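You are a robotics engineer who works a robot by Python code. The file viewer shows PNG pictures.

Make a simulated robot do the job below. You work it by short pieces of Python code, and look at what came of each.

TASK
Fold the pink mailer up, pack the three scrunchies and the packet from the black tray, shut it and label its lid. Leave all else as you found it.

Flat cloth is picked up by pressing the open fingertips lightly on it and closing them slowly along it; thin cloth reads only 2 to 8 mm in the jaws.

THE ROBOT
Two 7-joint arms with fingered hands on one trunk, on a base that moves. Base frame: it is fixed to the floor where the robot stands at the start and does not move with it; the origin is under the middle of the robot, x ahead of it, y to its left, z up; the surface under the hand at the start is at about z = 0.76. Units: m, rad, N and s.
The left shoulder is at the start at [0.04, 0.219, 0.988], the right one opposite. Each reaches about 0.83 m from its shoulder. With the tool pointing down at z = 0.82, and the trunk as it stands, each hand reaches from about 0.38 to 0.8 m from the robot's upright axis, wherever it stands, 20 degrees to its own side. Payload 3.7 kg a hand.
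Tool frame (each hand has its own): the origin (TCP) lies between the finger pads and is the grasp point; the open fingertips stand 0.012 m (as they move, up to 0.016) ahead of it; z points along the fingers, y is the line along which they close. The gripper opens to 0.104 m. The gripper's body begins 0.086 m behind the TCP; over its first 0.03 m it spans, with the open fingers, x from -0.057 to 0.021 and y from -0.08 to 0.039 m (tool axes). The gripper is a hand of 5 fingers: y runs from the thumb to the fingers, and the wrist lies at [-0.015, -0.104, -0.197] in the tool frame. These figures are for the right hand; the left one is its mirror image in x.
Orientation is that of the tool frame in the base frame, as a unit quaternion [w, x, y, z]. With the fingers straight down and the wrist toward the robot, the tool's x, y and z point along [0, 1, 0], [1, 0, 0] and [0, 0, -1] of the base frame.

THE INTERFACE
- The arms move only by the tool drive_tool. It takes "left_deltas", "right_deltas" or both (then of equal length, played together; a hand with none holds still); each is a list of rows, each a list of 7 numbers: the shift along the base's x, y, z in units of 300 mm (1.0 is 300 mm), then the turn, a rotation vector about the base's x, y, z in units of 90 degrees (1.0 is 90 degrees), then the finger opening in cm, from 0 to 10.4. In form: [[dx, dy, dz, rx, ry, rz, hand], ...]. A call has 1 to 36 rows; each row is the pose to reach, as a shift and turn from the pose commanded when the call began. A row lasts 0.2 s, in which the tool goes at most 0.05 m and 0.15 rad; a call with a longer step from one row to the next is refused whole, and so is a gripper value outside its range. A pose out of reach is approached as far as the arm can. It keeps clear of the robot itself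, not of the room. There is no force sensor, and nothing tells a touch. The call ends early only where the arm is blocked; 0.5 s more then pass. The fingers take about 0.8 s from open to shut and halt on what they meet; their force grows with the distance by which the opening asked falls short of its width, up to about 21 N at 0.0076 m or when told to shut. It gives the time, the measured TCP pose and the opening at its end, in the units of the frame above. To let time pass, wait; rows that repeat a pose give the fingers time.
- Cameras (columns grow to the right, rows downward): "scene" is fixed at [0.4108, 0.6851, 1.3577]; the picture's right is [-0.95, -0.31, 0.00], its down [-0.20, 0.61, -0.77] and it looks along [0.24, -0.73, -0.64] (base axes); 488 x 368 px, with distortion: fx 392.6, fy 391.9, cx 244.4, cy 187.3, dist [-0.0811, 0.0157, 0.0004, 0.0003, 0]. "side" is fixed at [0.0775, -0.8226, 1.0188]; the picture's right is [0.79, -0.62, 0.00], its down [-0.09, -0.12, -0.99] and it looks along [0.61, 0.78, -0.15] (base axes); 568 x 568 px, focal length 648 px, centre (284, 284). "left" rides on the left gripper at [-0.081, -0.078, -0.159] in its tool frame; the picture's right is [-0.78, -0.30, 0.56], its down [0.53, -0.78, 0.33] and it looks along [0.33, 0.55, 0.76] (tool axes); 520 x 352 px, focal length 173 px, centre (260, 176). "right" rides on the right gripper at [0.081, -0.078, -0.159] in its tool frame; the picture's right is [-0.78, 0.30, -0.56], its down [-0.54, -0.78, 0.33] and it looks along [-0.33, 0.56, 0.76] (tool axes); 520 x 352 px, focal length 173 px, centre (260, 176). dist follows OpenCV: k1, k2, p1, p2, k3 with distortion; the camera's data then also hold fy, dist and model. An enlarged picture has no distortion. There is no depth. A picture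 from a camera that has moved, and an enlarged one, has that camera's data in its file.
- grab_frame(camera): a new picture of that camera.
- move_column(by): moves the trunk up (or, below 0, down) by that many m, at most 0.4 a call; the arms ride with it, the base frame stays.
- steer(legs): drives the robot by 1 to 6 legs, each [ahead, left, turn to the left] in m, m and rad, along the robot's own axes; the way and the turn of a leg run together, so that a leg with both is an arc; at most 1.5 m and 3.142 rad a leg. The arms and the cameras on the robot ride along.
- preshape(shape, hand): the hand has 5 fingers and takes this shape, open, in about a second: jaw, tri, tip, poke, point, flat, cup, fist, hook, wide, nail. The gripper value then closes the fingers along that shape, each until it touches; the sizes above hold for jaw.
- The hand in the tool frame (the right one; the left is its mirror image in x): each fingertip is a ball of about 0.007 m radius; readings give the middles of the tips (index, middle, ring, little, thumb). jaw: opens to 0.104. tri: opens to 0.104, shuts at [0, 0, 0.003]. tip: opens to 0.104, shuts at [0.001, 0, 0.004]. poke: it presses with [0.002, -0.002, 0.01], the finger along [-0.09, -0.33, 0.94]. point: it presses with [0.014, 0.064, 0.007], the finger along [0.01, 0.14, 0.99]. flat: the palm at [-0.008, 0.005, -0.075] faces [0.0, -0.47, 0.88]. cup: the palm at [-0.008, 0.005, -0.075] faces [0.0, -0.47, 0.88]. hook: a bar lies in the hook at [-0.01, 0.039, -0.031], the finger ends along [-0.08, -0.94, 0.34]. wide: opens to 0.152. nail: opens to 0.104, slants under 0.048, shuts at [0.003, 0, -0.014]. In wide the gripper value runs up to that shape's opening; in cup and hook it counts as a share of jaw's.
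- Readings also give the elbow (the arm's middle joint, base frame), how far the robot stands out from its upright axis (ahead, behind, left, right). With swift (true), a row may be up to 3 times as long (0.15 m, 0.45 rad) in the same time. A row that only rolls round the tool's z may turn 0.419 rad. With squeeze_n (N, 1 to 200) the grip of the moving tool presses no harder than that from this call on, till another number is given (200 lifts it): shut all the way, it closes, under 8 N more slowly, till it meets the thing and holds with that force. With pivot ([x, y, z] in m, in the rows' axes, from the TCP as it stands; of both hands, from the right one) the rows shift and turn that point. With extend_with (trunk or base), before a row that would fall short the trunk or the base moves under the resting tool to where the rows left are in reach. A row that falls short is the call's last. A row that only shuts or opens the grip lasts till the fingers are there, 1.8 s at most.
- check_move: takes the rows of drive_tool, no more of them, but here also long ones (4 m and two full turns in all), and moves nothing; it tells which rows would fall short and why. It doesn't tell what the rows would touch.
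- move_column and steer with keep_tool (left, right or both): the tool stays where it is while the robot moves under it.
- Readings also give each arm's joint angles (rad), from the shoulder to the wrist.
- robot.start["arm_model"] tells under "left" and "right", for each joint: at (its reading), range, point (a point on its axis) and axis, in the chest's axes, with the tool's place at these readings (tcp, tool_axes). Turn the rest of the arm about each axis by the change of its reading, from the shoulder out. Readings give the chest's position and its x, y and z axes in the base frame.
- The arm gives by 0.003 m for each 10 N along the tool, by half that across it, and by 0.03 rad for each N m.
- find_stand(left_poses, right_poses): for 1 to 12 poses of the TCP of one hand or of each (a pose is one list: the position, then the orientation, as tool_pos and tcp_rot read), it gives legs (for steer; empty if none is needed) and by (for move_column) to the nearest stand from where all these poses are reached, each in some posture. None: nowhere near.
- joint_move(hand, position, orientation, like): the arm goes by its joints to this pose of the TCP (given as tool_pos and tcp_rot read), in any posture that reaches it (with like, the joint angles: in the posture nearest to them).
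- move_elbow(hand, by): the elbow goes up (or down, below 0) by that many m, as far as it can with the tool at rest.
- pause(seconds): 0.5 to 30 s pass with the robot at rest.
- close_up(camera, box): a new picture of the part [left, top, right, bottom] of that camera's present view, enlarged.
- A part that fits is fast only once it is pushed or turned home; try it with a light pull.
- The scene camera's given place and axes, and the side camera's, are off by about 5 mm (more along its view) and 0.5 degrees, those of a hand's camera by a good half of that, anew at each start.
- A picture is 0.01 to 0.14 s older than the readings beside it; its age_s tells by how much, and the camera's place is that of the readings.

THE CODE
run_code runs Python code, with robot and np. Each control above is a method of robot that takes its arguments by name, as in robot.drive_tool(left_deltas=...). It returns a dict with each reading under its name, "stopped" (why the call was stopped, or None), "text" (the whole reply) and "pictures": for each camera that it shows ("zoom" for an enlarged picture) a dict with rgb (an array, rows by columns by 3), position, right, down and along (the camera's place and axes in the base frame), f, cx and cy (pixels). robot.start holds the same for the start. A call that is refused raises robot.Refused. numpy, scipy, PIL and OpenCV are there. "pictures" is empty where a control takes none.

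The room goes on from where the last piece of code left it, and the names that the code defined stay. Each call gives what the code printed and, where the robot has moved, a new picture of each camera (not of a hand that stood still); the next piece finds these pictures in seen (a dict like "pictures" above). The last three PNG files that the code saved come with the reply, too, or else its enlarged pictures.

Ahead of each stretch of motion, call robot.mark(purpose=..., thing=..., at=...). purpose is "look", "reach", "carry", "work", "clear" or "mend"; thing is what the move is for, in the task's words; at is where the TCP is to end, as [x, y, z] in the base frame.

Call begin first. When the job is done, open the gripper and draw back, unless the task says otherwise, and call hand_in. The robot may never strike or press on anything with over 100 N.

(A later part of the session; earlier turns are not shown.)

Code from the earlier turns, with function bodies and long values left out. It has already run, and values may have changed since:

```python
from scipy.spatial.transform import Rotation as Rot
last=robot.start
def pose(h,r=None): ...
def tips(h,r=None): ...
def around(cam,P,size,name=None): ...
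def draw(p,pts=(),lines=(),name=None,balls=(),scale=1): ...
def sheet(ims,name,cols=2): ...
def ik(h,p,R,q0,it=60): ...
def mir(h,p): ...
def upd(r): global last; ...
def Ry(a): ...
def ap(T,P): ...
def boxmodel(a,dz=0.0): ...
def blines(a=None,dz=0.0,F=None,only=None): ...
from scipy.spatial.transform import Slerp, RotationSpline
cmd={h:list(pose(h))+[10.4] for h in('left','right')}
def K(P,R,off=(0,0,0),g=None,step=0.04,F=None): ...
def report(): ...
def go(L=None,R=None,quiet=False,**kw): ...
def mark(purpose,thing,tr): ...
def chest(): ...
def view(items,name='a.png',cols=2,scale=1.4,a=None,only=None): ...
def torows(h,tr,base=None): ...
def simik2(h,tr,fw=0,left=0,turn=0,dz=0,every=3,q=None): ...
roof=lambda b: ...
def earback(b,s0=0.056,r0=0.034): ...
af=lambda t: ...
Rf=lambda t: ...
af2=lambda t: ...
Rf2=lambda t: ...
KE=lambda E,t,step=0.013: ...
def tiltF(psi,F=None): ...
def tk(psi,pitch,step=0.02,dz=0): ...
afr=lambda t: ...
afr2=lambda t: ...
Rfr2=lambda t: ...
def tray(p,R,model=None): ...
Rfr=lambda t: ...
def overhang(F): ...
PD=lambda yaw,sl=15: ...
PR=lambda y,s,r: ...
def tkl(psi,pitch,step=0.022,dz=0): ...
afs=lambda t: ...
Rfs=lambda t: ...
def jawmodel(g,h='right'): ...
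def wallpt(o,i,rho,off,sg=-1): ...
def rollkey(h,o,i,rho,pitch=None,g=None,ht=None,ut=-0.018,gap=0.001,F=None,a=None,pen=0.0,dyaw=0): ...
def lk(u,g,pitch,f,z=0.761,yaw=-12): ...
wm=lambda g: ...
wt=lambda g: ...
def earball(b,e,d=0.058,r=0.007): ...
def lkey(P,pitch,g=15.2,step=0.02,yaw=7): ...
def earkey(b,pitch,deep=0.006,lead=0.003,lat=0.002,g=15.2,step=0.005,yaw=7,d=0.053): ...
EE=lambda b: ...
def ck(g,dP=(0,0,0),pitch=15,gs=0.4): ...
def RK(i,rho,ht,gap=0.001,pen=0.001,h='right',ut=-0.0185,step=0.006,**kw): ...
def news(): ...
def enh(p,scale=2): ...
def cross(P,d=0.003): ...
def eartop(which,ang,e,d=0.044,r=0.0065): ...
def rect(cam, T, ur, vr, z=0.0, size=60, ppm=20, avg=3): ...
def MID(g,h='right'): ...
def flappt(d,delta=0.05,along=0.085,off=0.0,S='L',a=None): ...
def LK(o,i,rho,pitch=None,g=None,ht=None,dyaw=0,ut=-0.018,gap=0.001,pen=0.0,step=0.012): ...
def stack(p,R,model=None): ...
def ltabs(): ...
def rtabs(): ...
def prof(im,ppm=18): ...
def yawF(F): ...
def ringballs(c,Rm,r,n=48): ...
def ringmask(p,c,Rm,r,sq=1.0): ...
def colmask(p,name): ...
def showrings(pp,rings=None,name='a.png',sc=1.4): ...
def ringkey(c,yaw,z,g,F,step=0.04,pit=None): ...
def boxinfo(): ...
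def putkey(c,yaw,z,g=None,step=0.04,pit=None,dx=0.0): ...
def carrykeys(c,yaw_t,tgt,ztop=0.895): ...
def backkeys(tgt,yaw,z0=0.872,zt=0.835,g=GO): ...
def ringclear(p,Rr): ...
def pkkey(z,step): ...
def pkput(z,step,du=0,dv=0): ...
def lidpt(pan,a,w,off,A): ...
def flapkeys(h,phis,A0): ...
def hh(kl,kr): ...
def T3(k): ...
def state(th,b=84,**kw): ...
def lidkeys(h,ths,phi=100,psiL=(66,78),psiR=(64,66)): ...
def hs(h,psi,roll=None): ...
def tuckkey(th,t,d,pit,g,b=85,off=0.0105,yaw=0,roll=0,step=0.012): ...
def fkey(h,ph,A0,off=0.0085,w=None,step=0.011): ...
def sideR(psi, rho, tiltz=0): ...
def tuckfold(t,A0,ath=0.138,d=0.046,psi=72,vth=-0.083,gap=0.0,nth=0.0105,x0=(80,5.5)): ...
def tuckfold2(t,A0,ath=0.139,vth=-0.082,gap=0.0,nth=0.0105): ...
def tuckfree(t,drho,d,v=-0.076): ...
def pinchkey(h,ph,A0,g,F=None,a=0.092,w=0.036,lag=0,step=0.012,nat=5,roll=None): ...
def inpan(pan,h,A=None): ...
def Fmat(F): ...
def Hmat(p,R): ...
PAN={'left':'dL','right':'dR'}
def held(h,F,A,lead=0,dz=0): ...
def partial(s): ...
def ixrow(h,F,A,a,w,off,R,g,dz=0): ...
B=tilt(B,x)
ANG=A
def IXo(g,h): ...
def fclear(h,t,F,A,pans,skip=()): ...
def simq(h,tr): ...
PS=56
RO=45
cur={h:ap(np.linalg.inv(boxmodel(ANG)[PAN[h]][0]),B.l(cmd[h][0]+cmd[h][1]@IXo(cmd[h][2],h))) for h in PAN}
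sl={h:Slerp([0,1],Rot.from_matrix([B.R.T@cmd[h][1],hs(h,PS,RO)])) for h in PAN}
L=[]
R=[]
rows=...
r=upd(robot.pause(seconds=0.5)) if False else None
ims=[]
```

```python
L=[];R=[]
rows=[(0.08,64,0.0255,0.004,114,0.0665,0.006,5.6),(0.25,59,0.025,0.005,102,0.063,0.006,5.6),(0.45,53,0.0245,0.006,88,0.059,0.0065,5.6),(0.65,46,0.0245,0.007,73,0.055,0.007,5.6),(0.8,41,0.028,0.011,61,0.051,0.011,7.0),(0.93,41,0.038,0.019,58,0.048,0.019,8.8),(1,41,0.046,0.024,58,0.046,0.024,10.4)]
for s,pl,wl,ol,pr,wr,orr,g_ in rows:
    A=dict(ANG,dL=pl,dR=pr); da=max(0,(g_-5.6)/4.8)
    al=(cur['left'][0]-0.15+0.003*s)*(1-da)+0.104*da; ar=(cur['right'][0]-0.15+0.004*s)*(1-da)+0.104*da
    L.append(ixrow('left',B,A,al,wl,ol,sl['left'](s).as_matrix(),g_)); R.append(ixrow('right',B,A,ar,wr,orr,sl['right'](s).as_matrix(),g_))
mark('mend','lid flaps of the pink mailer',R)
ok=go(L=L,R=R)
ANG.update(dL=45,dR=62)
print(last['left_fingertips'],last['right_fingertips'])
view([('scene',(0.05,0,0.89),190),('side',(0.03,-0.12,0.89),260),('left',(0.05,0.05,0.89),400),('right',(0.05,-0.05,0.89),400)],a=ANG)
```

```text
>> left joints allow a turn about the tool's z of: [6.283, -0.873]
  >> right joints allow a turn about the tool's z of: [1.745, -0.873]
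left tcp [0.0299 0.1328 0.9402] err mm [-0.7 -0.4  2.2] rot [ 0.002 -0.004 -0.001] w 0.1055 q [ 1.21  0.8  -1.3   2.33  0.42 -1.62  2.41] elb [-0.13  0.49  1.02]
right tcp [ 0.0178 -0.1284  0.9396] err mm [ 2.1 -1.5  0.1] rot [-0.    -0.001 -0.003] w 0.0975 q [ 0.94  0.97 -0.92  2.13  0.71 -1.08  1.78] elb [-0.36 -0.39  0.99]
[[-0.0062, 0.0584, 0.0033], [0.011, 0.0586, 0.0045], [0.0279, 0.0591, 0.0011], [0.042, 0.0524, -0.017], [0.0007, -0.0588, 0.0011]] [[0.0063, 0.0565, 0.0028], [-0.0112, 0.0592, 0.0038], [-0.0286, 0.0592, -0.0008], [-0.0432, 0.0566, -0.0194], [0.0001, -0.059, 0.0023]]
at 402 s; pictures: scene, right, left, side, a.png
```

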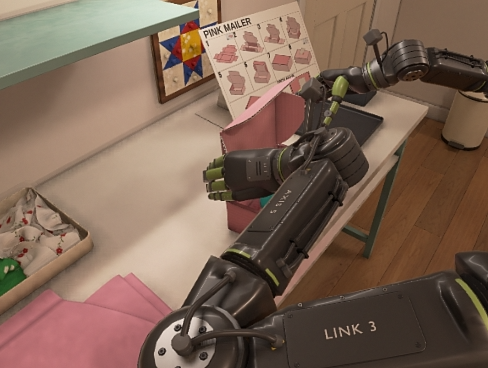

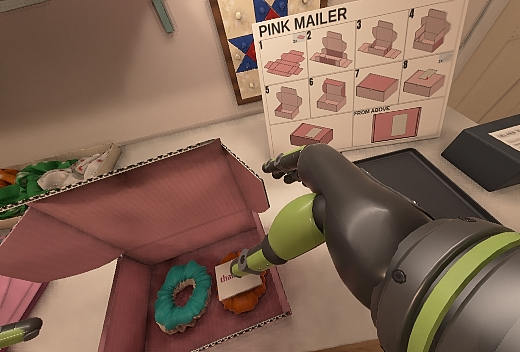

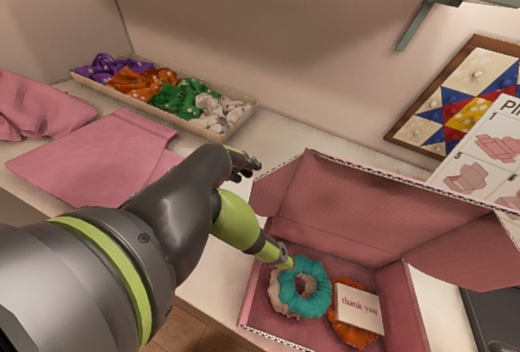

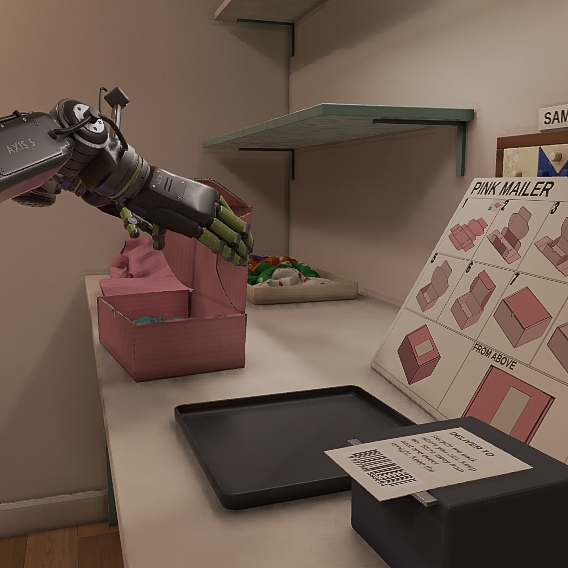

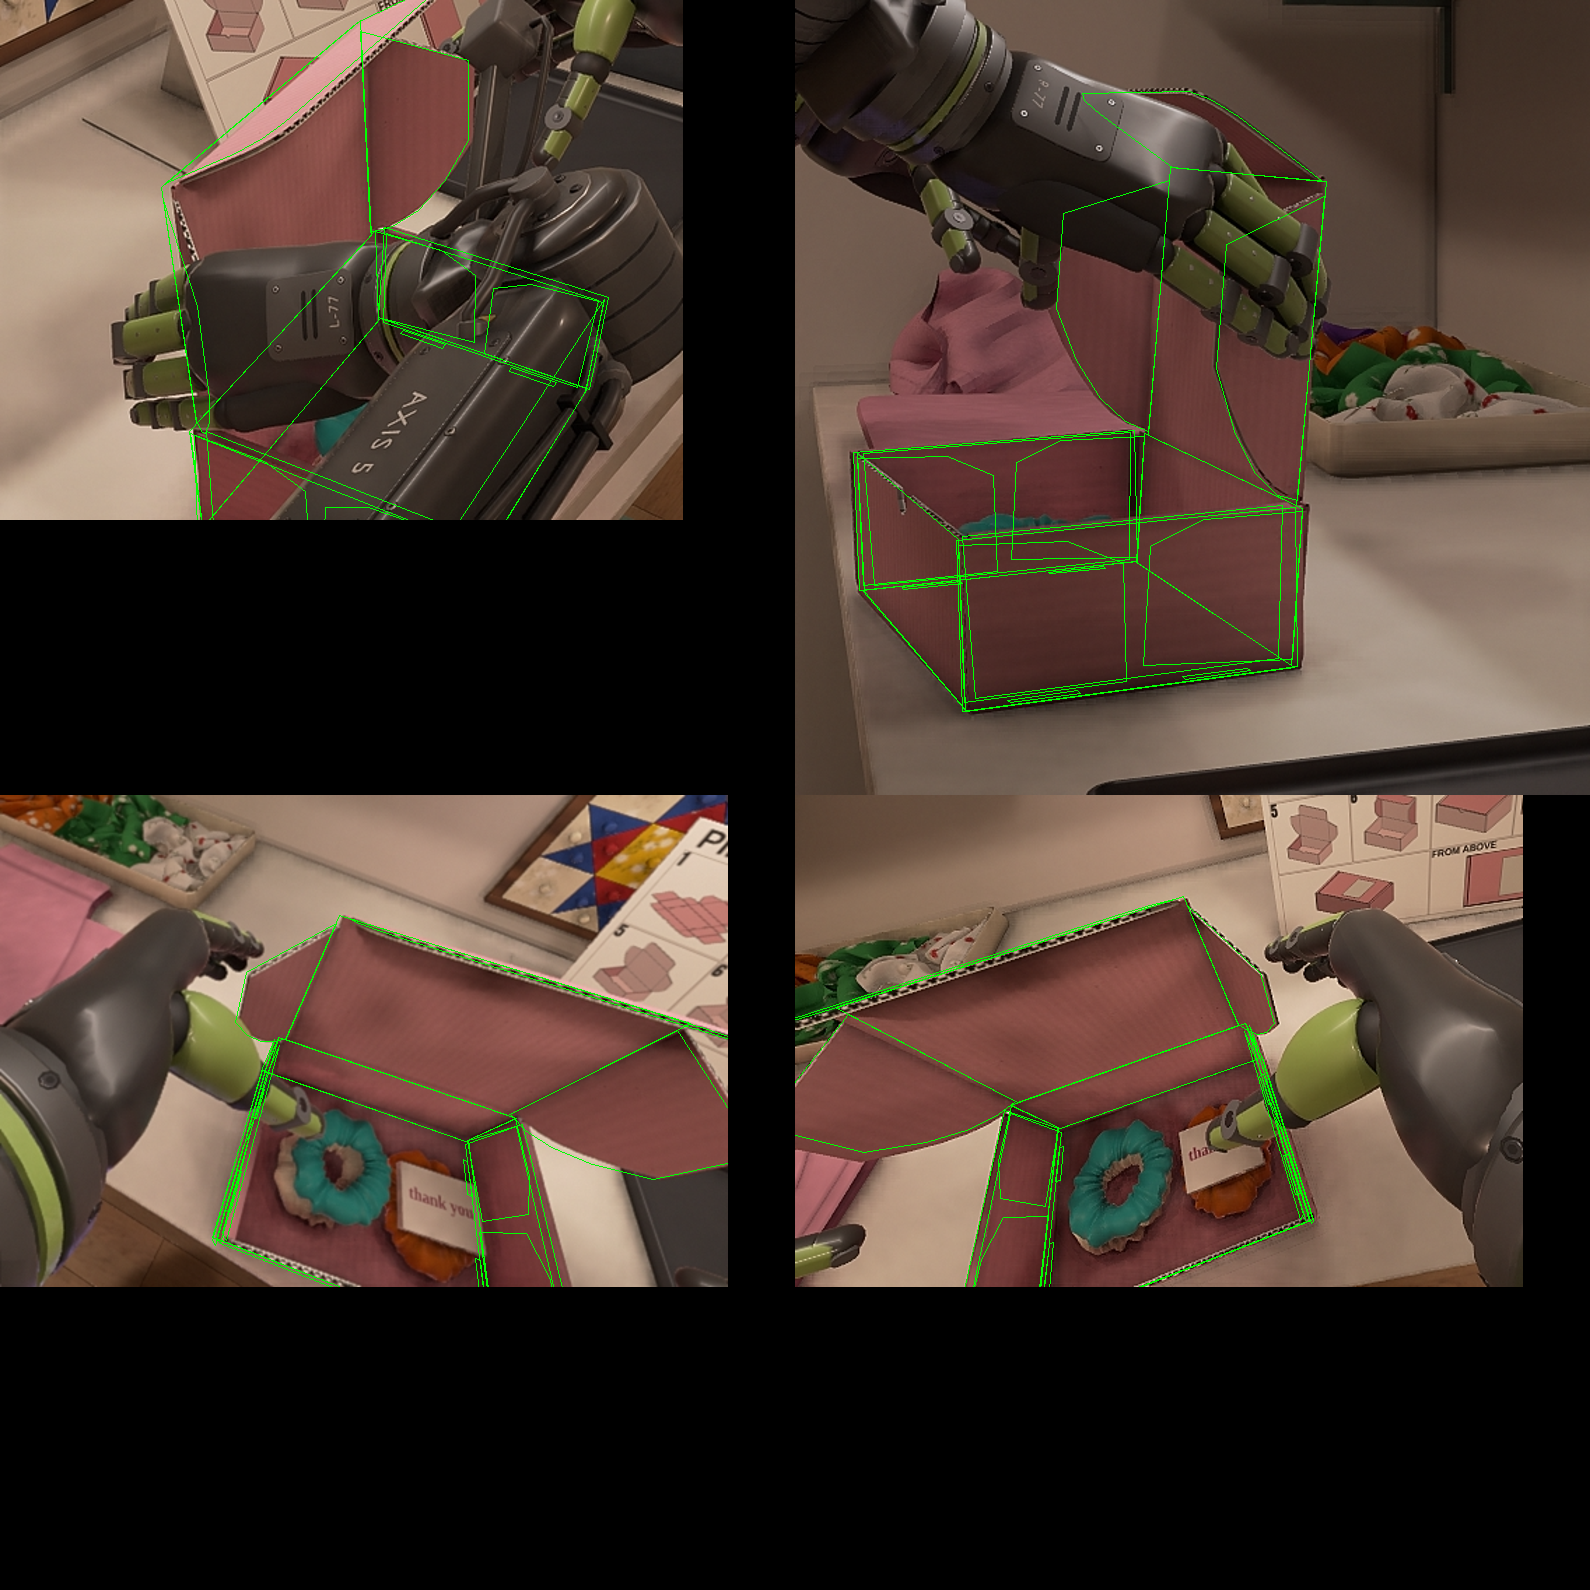

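```python
import inspect
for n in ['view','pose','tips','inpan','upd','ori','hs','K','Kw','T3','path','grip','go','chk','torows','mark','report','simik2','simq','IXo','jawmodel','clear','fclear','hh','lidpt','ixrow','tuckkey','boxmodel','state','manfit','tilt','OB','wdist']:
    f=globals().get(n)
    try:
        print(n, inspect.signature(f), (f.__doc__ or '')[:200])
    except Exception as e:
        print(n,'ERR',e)
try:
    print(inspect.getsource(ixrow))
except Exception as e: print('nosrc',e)
print(ANG)
```

```text
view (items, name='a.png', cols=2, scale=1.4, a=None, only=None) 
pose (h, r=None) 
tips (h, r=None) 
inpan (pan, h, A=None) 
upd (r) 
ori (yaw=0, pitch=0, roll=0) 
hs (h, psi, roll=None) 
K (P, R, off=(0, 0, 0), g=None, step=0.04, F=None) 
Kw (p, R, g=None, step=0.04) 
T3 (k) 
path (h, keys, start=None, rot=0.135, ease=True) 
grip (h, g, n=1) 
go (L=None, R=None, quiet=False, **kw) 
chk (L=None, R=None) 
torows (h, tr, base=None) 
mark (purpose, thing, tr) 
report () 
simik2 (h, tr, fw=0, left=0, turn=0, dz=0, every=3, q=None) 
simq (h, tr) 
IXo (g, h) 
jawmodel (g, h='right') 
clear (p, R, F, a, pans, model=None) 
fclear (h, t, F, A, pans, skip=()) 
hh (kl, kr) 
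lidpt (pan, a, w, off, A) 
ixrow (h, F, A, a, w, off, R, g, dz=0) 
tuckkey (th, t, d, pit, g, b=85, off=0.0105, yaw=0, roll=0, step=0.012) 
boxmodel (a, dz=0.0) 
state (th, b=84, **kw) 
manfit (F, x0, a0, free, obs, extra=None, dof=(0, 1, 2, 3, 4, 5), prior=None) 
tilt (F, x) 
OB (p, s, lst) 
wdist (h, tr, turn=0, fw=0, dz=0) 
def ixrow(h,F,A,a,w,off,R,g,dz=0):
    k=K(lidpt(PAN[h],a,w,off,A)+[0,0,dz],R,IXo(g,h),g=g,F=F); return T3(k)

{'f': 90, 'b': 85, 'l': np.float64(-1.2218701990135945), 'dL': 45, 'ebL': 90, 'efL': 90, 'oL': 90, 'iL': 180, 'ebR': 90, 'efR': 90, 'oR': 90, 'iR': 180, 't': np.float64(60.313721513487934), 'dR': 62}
at 402 s; pictures: none, as the robot has not moved
```

```python
view([('scene',(0.03,0,0.88),0.42),('side',(0.03,0,0.88),0.42),('left',None,None),('right',None,None)],a=ANG)
report()
```

```text
Traceback (most recent call last):
  File "code248", line 1, in <module>
    view([('scene',(0.03,0,0.88),0.42),('side',(0.03,0,0.88),0.42),('left',None,None),('right',None,None)],a=ANG)
    ~~~~^^^^^^^^^^^^^^^^^^^^^^^^^^^^^^^^^^^^^^^^^^^^^^^^^^^^^^^^^^^^^^^^^^^^^^^^^^^^^^^^^^^^^^^^^^^^^^^^^^^^^^^^^
  File "code23", line 11, in view
    p=around(cam,B.w(P),s); PICS[len(ims)]=p
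  File "code12", line 13, in around
    return cz(cam,[x,y,x+w,y+hh],name)
  File "code11", line 4, in cz
    p=robot.close_up(camera=cam,box=[int(b) for b in box])['pictures']['zoom']
      ~~~~~~~~~~~~~~^^^^^^^^^^^^^^^^^^^^^^^^^^^^^^^^^^^^^^
Refused: the box must be [left, top, right, bottom]
at 404 s; pictures: none, as the robot has not moved
```

```python
view([('scene',(0.03,0,0.88),200),('side',(0.03,0,0.88),260),('left',(0.05,0.05,0.88),400),('right',(0.05,-0.05,0.88),400)],a=ANG,only=['l','t','dL','dR','f','b','oL','oR'])
report()
```

```text
left tcp [0.0299 0.1328 0.9402] err mm [-0.7 -0.4  2.2] rot [ 0.002 -0.004 -0.001] w 0.1055 q [ 1.21  0.8  -1.3   2.33  0.42 -1.62  2.41] elb [-0.13  0.49  1.02]
right tcp [ 0.0178 -0.1284  0.9396] err mm [ 2.1 -1.5  0.1] rot [-0.    -0.001 -0.003] w 0.0975 q [ 0.94  0.97 -0.92  2.13  0.71 -1.08  1.78] elb [-0.36 -0.39  0.99]
at 408 s; pictures: a.png
```

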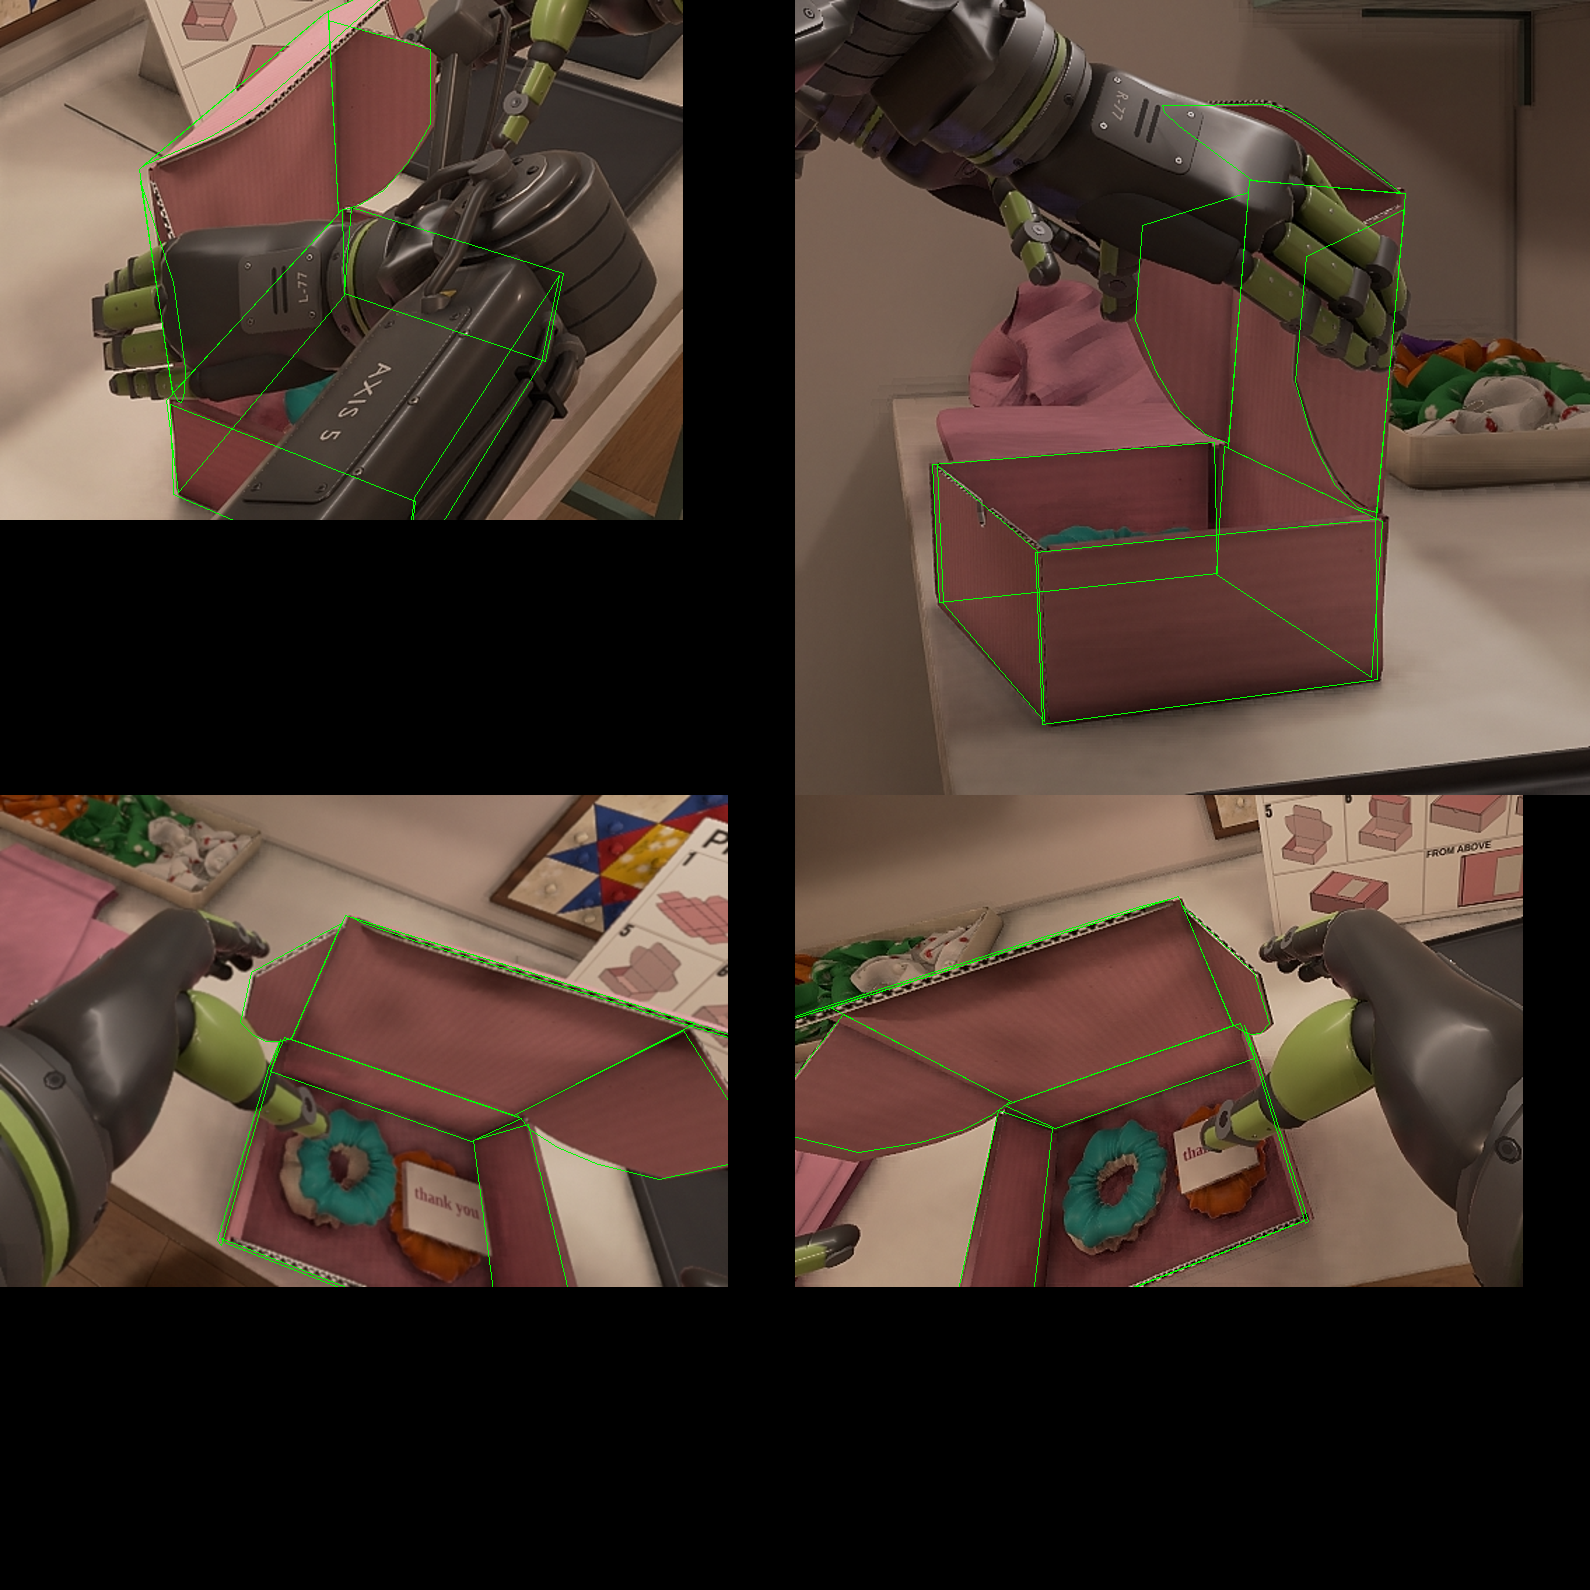

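```python
def sqtraj(F=None,a=0.104,w=0.050,off=0.001,ph=99,psi=56,roll=45,n=10):
    F=F or B
    out={}
    for h in('left','right'):
        pan=PAN[h]; tr=[]
        for s in np.linspace(0,1,n):
            A=dict(ANG); A[pan]=ANG[pan]+(ph-ANG[pan])*s
            tr.append(ixrow(h,F,A,a,w,off+0.008*(1-s),hs(h,psi,roll),10.4))
        out[h]=tr
    return out
def arctraj(th0,th1,n,F=None,a=0.104,w=0.050,off=0.001,ph=99,psi=56,roll=45,k=0.5,b=85):
    F=F or B; out={}
    for h in('left','right'):
        pan=PAN[h]; tr=[]
        for th in np.linspace(th0,th1,n):
            A=state(th,b=b,**{pan:ph})
            tr.append(ixrow(h,F,A,a,w,off,Ry(-(th-th0)*k)@hs(h,psi,roll),10.4))
        out[h]=tr
    return out
S=sqtraj(); Aa=arctraj(-6,50,9)
for st in [(0,0,0),(-0.03,-0.11,np.degrees(0.19))]:
    print('stand',st)
    for h in('left','right'):
        print(h); simik2(h,[cmd[h]]+S[h][::3]+Aa[h],fw=st[0],left=st[1],turn=st[2],every=2)
```

```text
stand (0, 0, 0)
left
0 [ 1.19  0.8  -1.29  2.32  0.41 -1.61  2.41] err 0.000 0.00 elb [-0.24  0.41  1.02] wr [-0.19  0.12  1.07] d 0.281
2 [ 1.18  0.69 -1.29  2.38  0.38 -1.76  2.45] err 0.000 0.00 elb [-0.22  0.38  1.01] wr [-0.22  0.1   1.07] d 0.266
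4 [ 1.18  0.55 -1.29  2.32  0.35 -1.85  2.46] err 0.000 0.00 elb [-0.2   0.34  1.  ] wr [-0.22  0.06  1.07] d 0.280
6 [ 1.13  0.53 -1.35  2.37  0.21 -1.89  2.47] err 0.000 0.00 elb [-0.21  0.34  0.98] wr [-0.24  0.06  1.05] d 0.267
8 [ 1.02  0.51 -1.48  2.41 -0.1  -1.94  2.48] err 0.000 0.00 elb [-0.22  0.33  0.95] wr [-0.27  0.05  1.01] d 0.255
10 [ 0.88  0.5  -1.6   2.39 -0.43 -1.92  2.46] err 0.000 0.00 elb [-0.24  0.33  0.92] wr [-0.3   0.04  0.96] d 0.263
12 [ 0.72  0.5  -1.66  2.29 -0.74 -1.84  2.46] err 0.000 0.00 elb [-0.27  0.33  0.88] wr [-0.32  0.04  0.9 ] d 0.289
13 [ 0.64  0.51 -1.67  2.22 -0.87 -1.78  2.48] err 0.000 0.00 elb [-0.29  0.33  0.87] wr [-0.32  0.04  0.87] d 0.308
right
0 [ 0.94  0.97 -0.92  2.13  0.71 -1.08  1.77] err 0.000 0.00 elb [-0.3  -0.5   0.99] wr [-0.13 -0.27  1.07] d 0.331
2 [ 0.93  0.94 -0.92  2.23  0.65 -1.17  1.85] err 0.000 0.00 elb [-0.29 -0.49  0.99] wr [-0.16 -0.24  1.07] d 0.306
4 [ 0.94  0.86 -0.94  2.25  0.59 -1.25  1.9 ] err 0.000 0.00 elb [-0.28 -0.47  0.98] wr [-0.17 -0.22  1.07] d 0.299
6 [ 0.85  0.9  -0.94  2.32  0.47 -1.2   1.94] err 0.000 0.00 elb [-0.29 -0.48  0.97] wr [-0.19 -0.22  1.05] d 0.281
8 [ 0.65  0.96 -0.95  2.4   0.17 -1.09  2.03] err 0.000 0.00 elb [-0.33 -0.5   0.95] wr [-0.22 -0.23  1.01] d 0.258
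10 [ 0.42  0.98 -0.93  2.41 -0.19 -0.95  2.15] err 0.000 0.00 elb [-0.37 -0.5   0.93] wr [-0.25 -0.24  0.96] d 0.258
12 [ 0.18  0.94 -0.87  2.33 -0.58 -0.79  2.3 ] err 0.000 0.00 elb [-0.41 -0.49  0.9 ] wr [-0.26 -0.24  0.9 ] d 0.279
13 [ 0.07  0.89 -0.82  2.26 -0.78 -0.7   2.4 ] err 0.000 0.00 elb [-0.43 -0.48  0.89] wr [-0.27 -0.24  0.87] d 0.297
stand (-0.03, -0.11, np.float64(10.886198107485642))
left
0 [ 1.23  0.87 -1.27  2.08  0.55 -1.2   2.14] err 0.000 0.00 elb [-0.37  0.35  1.03] wr [-0.19  0.12  1.07] d 0.345
2 [ 1.21  0.83 -1.26  2.18  0.51 -1.32  2.2 ] err 0.000 0.00 elb [-0.36  0.34  1.02] wr [-0.22  0.1   1.07] d 0.318
4 [ 1.2   0.71 -1.26  2.18  0.47 -1.43  2.24] err 0.000 0.00 elb [-0.34  0.32  1.01] wr [-0.22  0.06  1.07] d 0.318
6 [ 1.13  0.73 -1.27  2.25  0.33 -1.44  2.27] err 0.000 0.00 elb [-0.35  0.32  1.  ] wr [-0.24  0.06  1.05] d 0.301
8 [ 0.99  0.75 -1.33  2.33  0.03 -1.44  2.33] err 0.000 0.00 elb [-0.37  0.32  0.97] wr [-0.27  0.05  1.01] d 0.279
10 [ 0.82  0.75 -1.38  2.33 -0.3  -1.39  2.38] err 0.000 0.00 elb [-0.39  0.32  0.94] wr [-0.3   0.04  0.96] d 0.277
12 [ 0.65  0.75 -1.41  2.26 -0.62 -1.32  2.45] err 0.000 0.00 elb [-0.42  0.31  0.91] wr [-0.32  0.04  0.9 ] d 0.297
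13 [ 0.58  0.74 -1.42  2.2  -0.78 -1.27  2.51] err 0.000 0.00 elb [-0.44  0.31  0.89] wr [-0.32  0.04  0.87] d 0.314
right
0 [ 0.96  0.85 -0.94  2.14  0.52 -1.3   1.97] err 0.000 0.00 elb [-0.22 -0.53  0.98] wr [-0.13 -0.27  1.07] d 0.329
2 [ 0.96  0.79 -0.96  2.21  0.47 -1.41  2.02] err 0.000 0.00 elb [-0.21 -0.52  0.97] wr [-0.16 -0.24  1.07] d 0.311
4 [ 0.97  0.7  -0.98  2.2   0.43 -1.48  2.04] err 0.000 0.00 elb [-0.2  -0.49  0.96] wr [-0.17 -0.22  1.07] d 0.313
6 [ 0.9   0.72 -1.01  2.27  0.3  -1.46  2.08] err 0.000 0.00 elb [-0.21 -0.5   0.95] wr [-0.19 -0.22  1.05] d 0.295
8 [ 0.75  0.76 -1.06  2.35  0.02 -1.39  2.14] err 0.000 0.00 elb [-0.24 -0.51  0.93] wr [-0.22 -0.23  1.01] d 0.273
10 [ 0.58  0.77 -1.11  2.36 -0.31 -1.29  2.21] err 0.000 0.00 elb [-0.27 -0.52  0.9 ] wr [-0.25 -0.24  0.96] d 0.271
12 [ 0.41  0.77 -1.14  2.28 -0.64 -1.17  2.33] err 0.000 0.00 elb [-0.31 -0.53  0.88] wr [-0.26 -0.24  0.9 ] d 0.291
13 [ 0.34  0.76 -1.14  2.22 -0.81 -1.11  2.41] err 0.000 0.00 elb [-0.32 -0.53  0.87] wr [-0.27 -0.24  0.87] d 0.308
at 408 s; pictures: none, as the robot has not moved
```

```python
robot.mark(purpose='reach',thing='pink mailer lid flaps',at=[round(float(a),4) for a in pose('right')[0]])
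p_before={h:pose(h) for h in('left','right')}
r=upd(robot.steer(legs=[[-0.03,-0.11,0.19]],keep_tool='both'))
print(r['text'][:1500])
for h in('left','right'):
    print(h,np.round(1000*(pose(h)[0]-p_before[h][0]),1))
report()
c,Rc=chest(); print(B.l(c),np.degrees(np.arctan2(*(B.R.T@Rc)[[1,0],0])))
view([('scene',(0.03,0,0.88),200),('side',(0.03,0,0.88),260),('left',(0.05,0.05,0.88),400),('right',(0.05,-0.05,0.88),400)],a=ANG,only=['l','t','dL','dR','f','b','oL','oR'])
```

```text
t: 411.0
left_tool_pos: [0.5772, 0.1712, 0.939]
left_tcp_rot: [0.318, 0.515, 0.767, -0.212]
left_width: 0.1054
left_shape: wide
left_fingertips: [[-0.0059, 0.059, 0.0029], [0.011, 0.0586, 0.0045], [0.0279, 0.0591, 0.0011], [0.0429, 0.0574, -0.019], [-0.0013, -0.0597, 0.003]]
left_joint angles: [1.232, 0.897, -1.274, 2.128, 0.548, -1.215, 2.159]
left_elbow: [0.3539, 0.5495, 1.0318]
right_tool_pos: [0.5138, -0.0833, 0.938]
right_tcp_rot: [-0.146, 0.856, 0.347, 0.353]
right_width: 0.0976
right_shape: jaw
right_fingertips: [[0.0063, 0.0565, 0.0028], [-0.0112, 0.0592, 0.0038], [-0.0275, 0.0602, 0.0001], [-0.0432, 0.0566, -0.0194], [-0.0004, -0.0593, 0.0005]]
right_joint angles: [0.949, 0.852, -0.935, 2.175, 0.52, -1.326, 1.984]
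right_elbow: [0.1529, -0.3276, 0.9803]
trunk travel left (down, up): [-0.335, 0.136]
robot x, y, heading: [0.0233, 0.1578, -0.2]
stands out: [0.606, 0.381, 0.524, 0.521]
chest position: [0.0222, 0.1564, 1.097]
chest axes: [[0.9794, -0.2017, -0.0019], [0.2017, 0.9794, -0.0002], [0.0019, -0.0002, 1.0]]
left [-0.6  2.4 -1.2]
right [ 1.5  1.1 -1.6]
left tcp [0.0289 0.135  0.939 ] err mm [-1.8  1.8  1. ] rot [ 0.002 -0.001  0.002] w 0.1054 q [ 1.23  0.9  -1.27  2.13  0.55 -1.22  2.16] elb [-0.27  0.46  1.03]
right tcp [ 0.019 -0.127  0.938] err mm [ 3.4 -0.1 -1.5] rot [0.002 0.005 0.002] w 0.0976 q [ 0.95  0.85 -0.94  2.17  0.52 -1.33  1.98] elb [-0.28 -0.44  0.98]
[-0.5113  0.0067  1.097 ] 0.19892010887250702
at 413 s; pictures: scene, side, a.png
```

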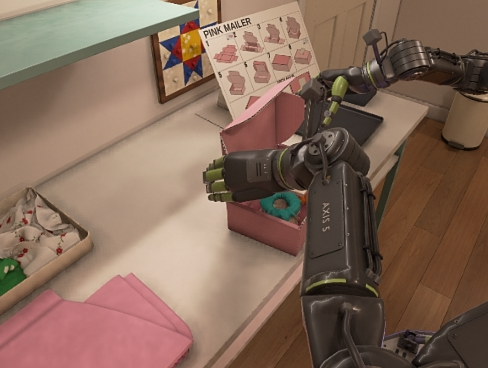

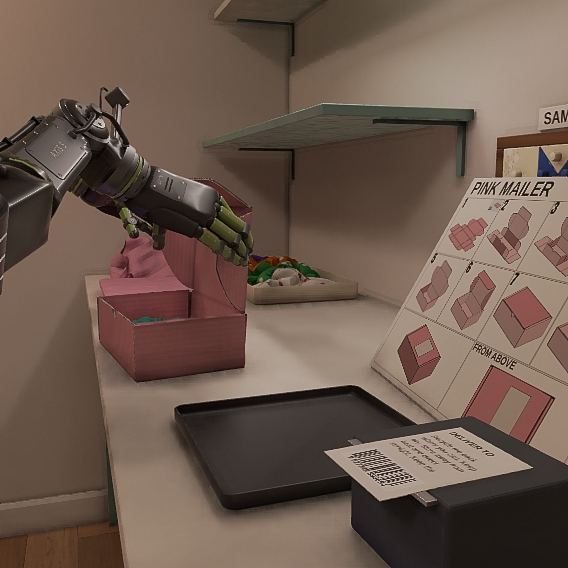

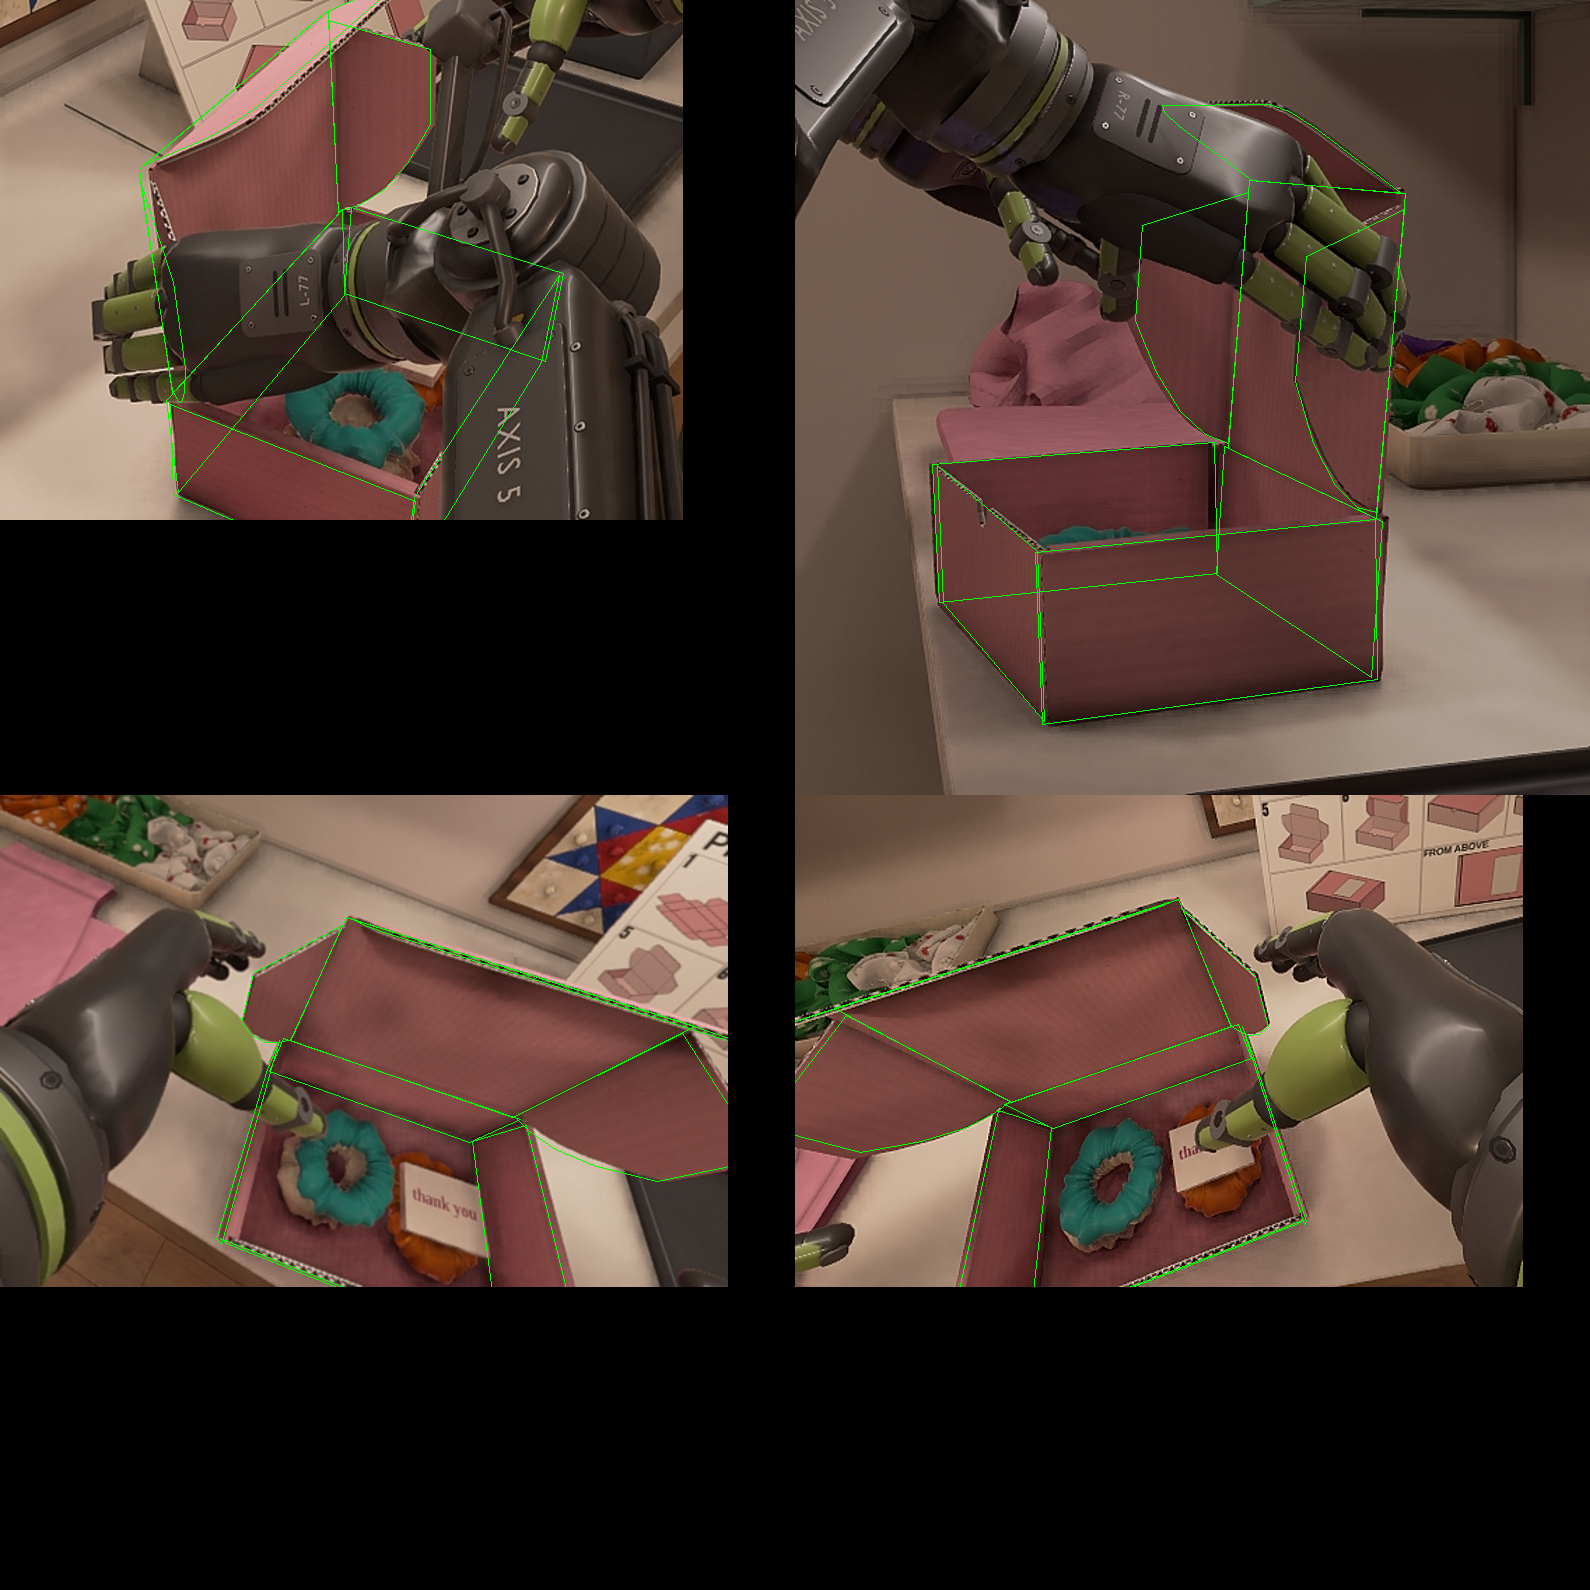

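```python
for h in('left','right'): cmd[h]=list(pose(h))+[10.4]
def sqrow(h,F,A,a,w,load,R,dz=0.0,g=10.4,off=0.0087):
    # desired centre of the index tip, minus the finger's give under 'load' (1 = 1.3 N)
    P=lidpt(PAN[h],a,w,off,A)+[0,0,dz]
    o=IXo(g,h)+load*np.array(mir(h,[0.003,0.007,0]))
    return T3(K(P,R,o,g=g,F=F))
PH={'left':98,'right':98}
S={}
for h in('left','right'):
    pan=PAN[h]; R=hs(h,56,45); p0=ANG[pan]; tr=[]
    for s in np.linspace(0,1,10):
        ph=p0+(PH[h]-p0)*s; A=dict(ANG); A[pan]=ph
        load=(ph-p0)/50
        tr.append(sqrow(h,B,A,0.104,0.046+0.0072*np.radians(PH[h]-ph),load,R,dz=-0.001*s))
    S[h]=tr
    Ti=np.linalg.inv(boxmodel(A)[pan][0])
    t=tr[-1]; print(h,'axes',np.round(R,2).tolist())
    print(np.round(ap(Ti,B.l(np.array(last[h+'_fingertips'])@t[1].T+t[0])),4))
    print(fclear(h,t,B,A,[pan,'l','t','oL','oR'],skip=('ix','ix2')))
    print('first step',np.round(1000*(tr[0][0]-cmd[h][0])@B.R,1))
print(hh(S['left'][-1],S['right'][-1]))
```

```text
left axes [[-0.4, 0.83, 0.4], [0.59, 0.56, -0.59], [-0.71, 0.0, -0.71]]
[[ 0.2503  0.1611 -0.0085]
 [ 0.2366  0.1648 -0.0179]
 [ 0.2263  0.1696 -0.0308]
 [ 0.2282  0.1823 -0.0524]
 [ 0.2362  0.2683  0.0408]]
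{'dL': (8.8, 'mid'), 'l': (51.0, 'mid'), 't': (51.5, 'ix3'), 'oL': (74.2, 'ring'), 'oR': (186.1, 'th')}
first step [-17.1  -8.9   1.1]
right axes [[0.4, 0.83, 0.4], [0.59, -0.56, 0.59], [0.71, 0.0, -0.71]]
[[ 0.2513 -0.1618 -0.0072]
 [ 0.2379 -0.1631 -0.0187]
 [ 0.2282 -0.1674 -0.0317]
 [ 0.2291 -0.1817 -0.0525]
 [ 0.2375 -0.2678  0.038 ]]
{'dR': (9.6, 'mid'), 'l': (48.2, 'mid'), 't': (50.1, 'ix3'), 'oL': (185.7, 'th'), 'oR': (75.1, 'ring')}
first step [-17.5  13.4   3.1]
(80, 'th', 'th')
at 413 s; pictures: none, as the robot has not moved
```

```python
GIVE=[-0.003,0.007,-0.002]
def sqrow(h,F,A,a,w,load,R,dz=0.0,g=10.4,off=0.0087):
    P=lidpt(PAN[h],a,w,off,A)+[0,0,dz]
    o=IXo(g,h)+load*np.array(mir(h,GIVE))
    return T3(K(P,R,o,g=g,F=F))
PH={'left':97,'right':97}
S={}
for h in('left','right'):
    pan=PAN[h]; R=hs(h,56,45); p0=ANG[pan]; tr=[]
    A=dict(ANG); tr.append(sqrow(h,B,A,0.104,0.046+0.0072*np.radians(PH[h]-p0)-0.001,0,R,off=0.014))
    for s in [0,0.1,0.22,0.35,0.48,0.61,0.74,0.86,0.95,1]:
        ph=p0+(PH[h]-p0)*s; A=dict(ANG); A[pan]=ph
        load=min(1,(ph-p0)/48)
        tr.append(sqrow(h,B,A,0.104,0.046+0.0072*np.radians(PH[h]-ph),load,R,dz=-0.001*s))
    S[h]=tr
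    Ti=np.linalg.inv(boxmodel(A)[pan][0]); t=tr[-1]
    print(np.round(ap(Ti,B.l(t[0]+t[1]@IXo(10.4,h))),4),fclear(h,t,B,A,[pan,'l','t'],skip=('ix','ix2')))
r=robot.check_move(left_deltas=torows('left',S['left']),right_deltas=torows('right',S['right'])); print(r['text'].split('\n')[0])
mark('work','lid flaps of the pink mailer',S['right'])
ok=go(L=S['left'],R=S['right'])
ANG.update(dL=97,dR=97)
print(last['left_fingertips'],last['right_fingertips'])
print(inpan('dL','left')[:2]); print(inpan('dR','right')[:2])
view([('scene',(0.03,0,0.88),200),('side',(0.03,0,0.88),260),('left',(0.05,0.05,0.88),400),('right',(0.05,-0.05,0.88),400)],a=ANG,only=['l','t','dL','dR','f','b','oL','oR'])
```

```text
[ 0.2533  0.1599 -0.0024] {'dL': (3.7, 'mid'), 'l': (47.3, 'mid'), 't': (45.9, 'ix3')}
[ 0.2532 -0.1586 -0.0041] {'dR': (5.8, 'mid'), 'l': (45.7, 'mid'), 't': (46.2, 'ix3')}
every row is in reach
  >> left joints allow a turn about the tool's z of: [6.283, -1.222]
  >> right joints allow a turn about the tool's z of: [1.222, -6.283]
left tcp [-0.0077  0.0797  0.9411] err mm [-0.   0.7 -0.4] rot [ 0.004 -0.005  0.007] w 0.1021 q [ 1.23  0.74 -1.3   2.23  0.47 -1.44  2.28] elb [-0.24  0.43  1.02]
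right tcp [-0.0084 -0.081   0.9432] err mm [-1.  -0.7  1.9] rot [ 0.001  0.005 -0.002] w 0.0959 q [ 0.96  0.71 -0.98  2.25  0.43 -1.51  2.06] elb [-0.26 -0.41  0.97]
[[-0.0058, 0.055, 0.0037], [0.011, 0.0586, 0.0045], [0.0279, 0.0591, 0.0011], [0.0429, 0.0574, -0.019], [-0.0002, -0.0595, 0.0017]] [[0.0061, 0.0591, 0.0021], [-0.0112, 0.0592, 0.0038], [-0.0275, 0.0602, 0.0001], [-0.0432, 0.0566, -0.0194], [0.0006, -0.0596, 0.001]]
[[ 0.2526  0.1618 -0.0023]
 [ 0.2399  0.1624 -0.0139]]
[[ 0.2557 -0.1593 -0.0062]
 [ 0.2417 -0.1629 -0.0158]]
at 420 s; pictures: scene, right, left, side, a.png
```

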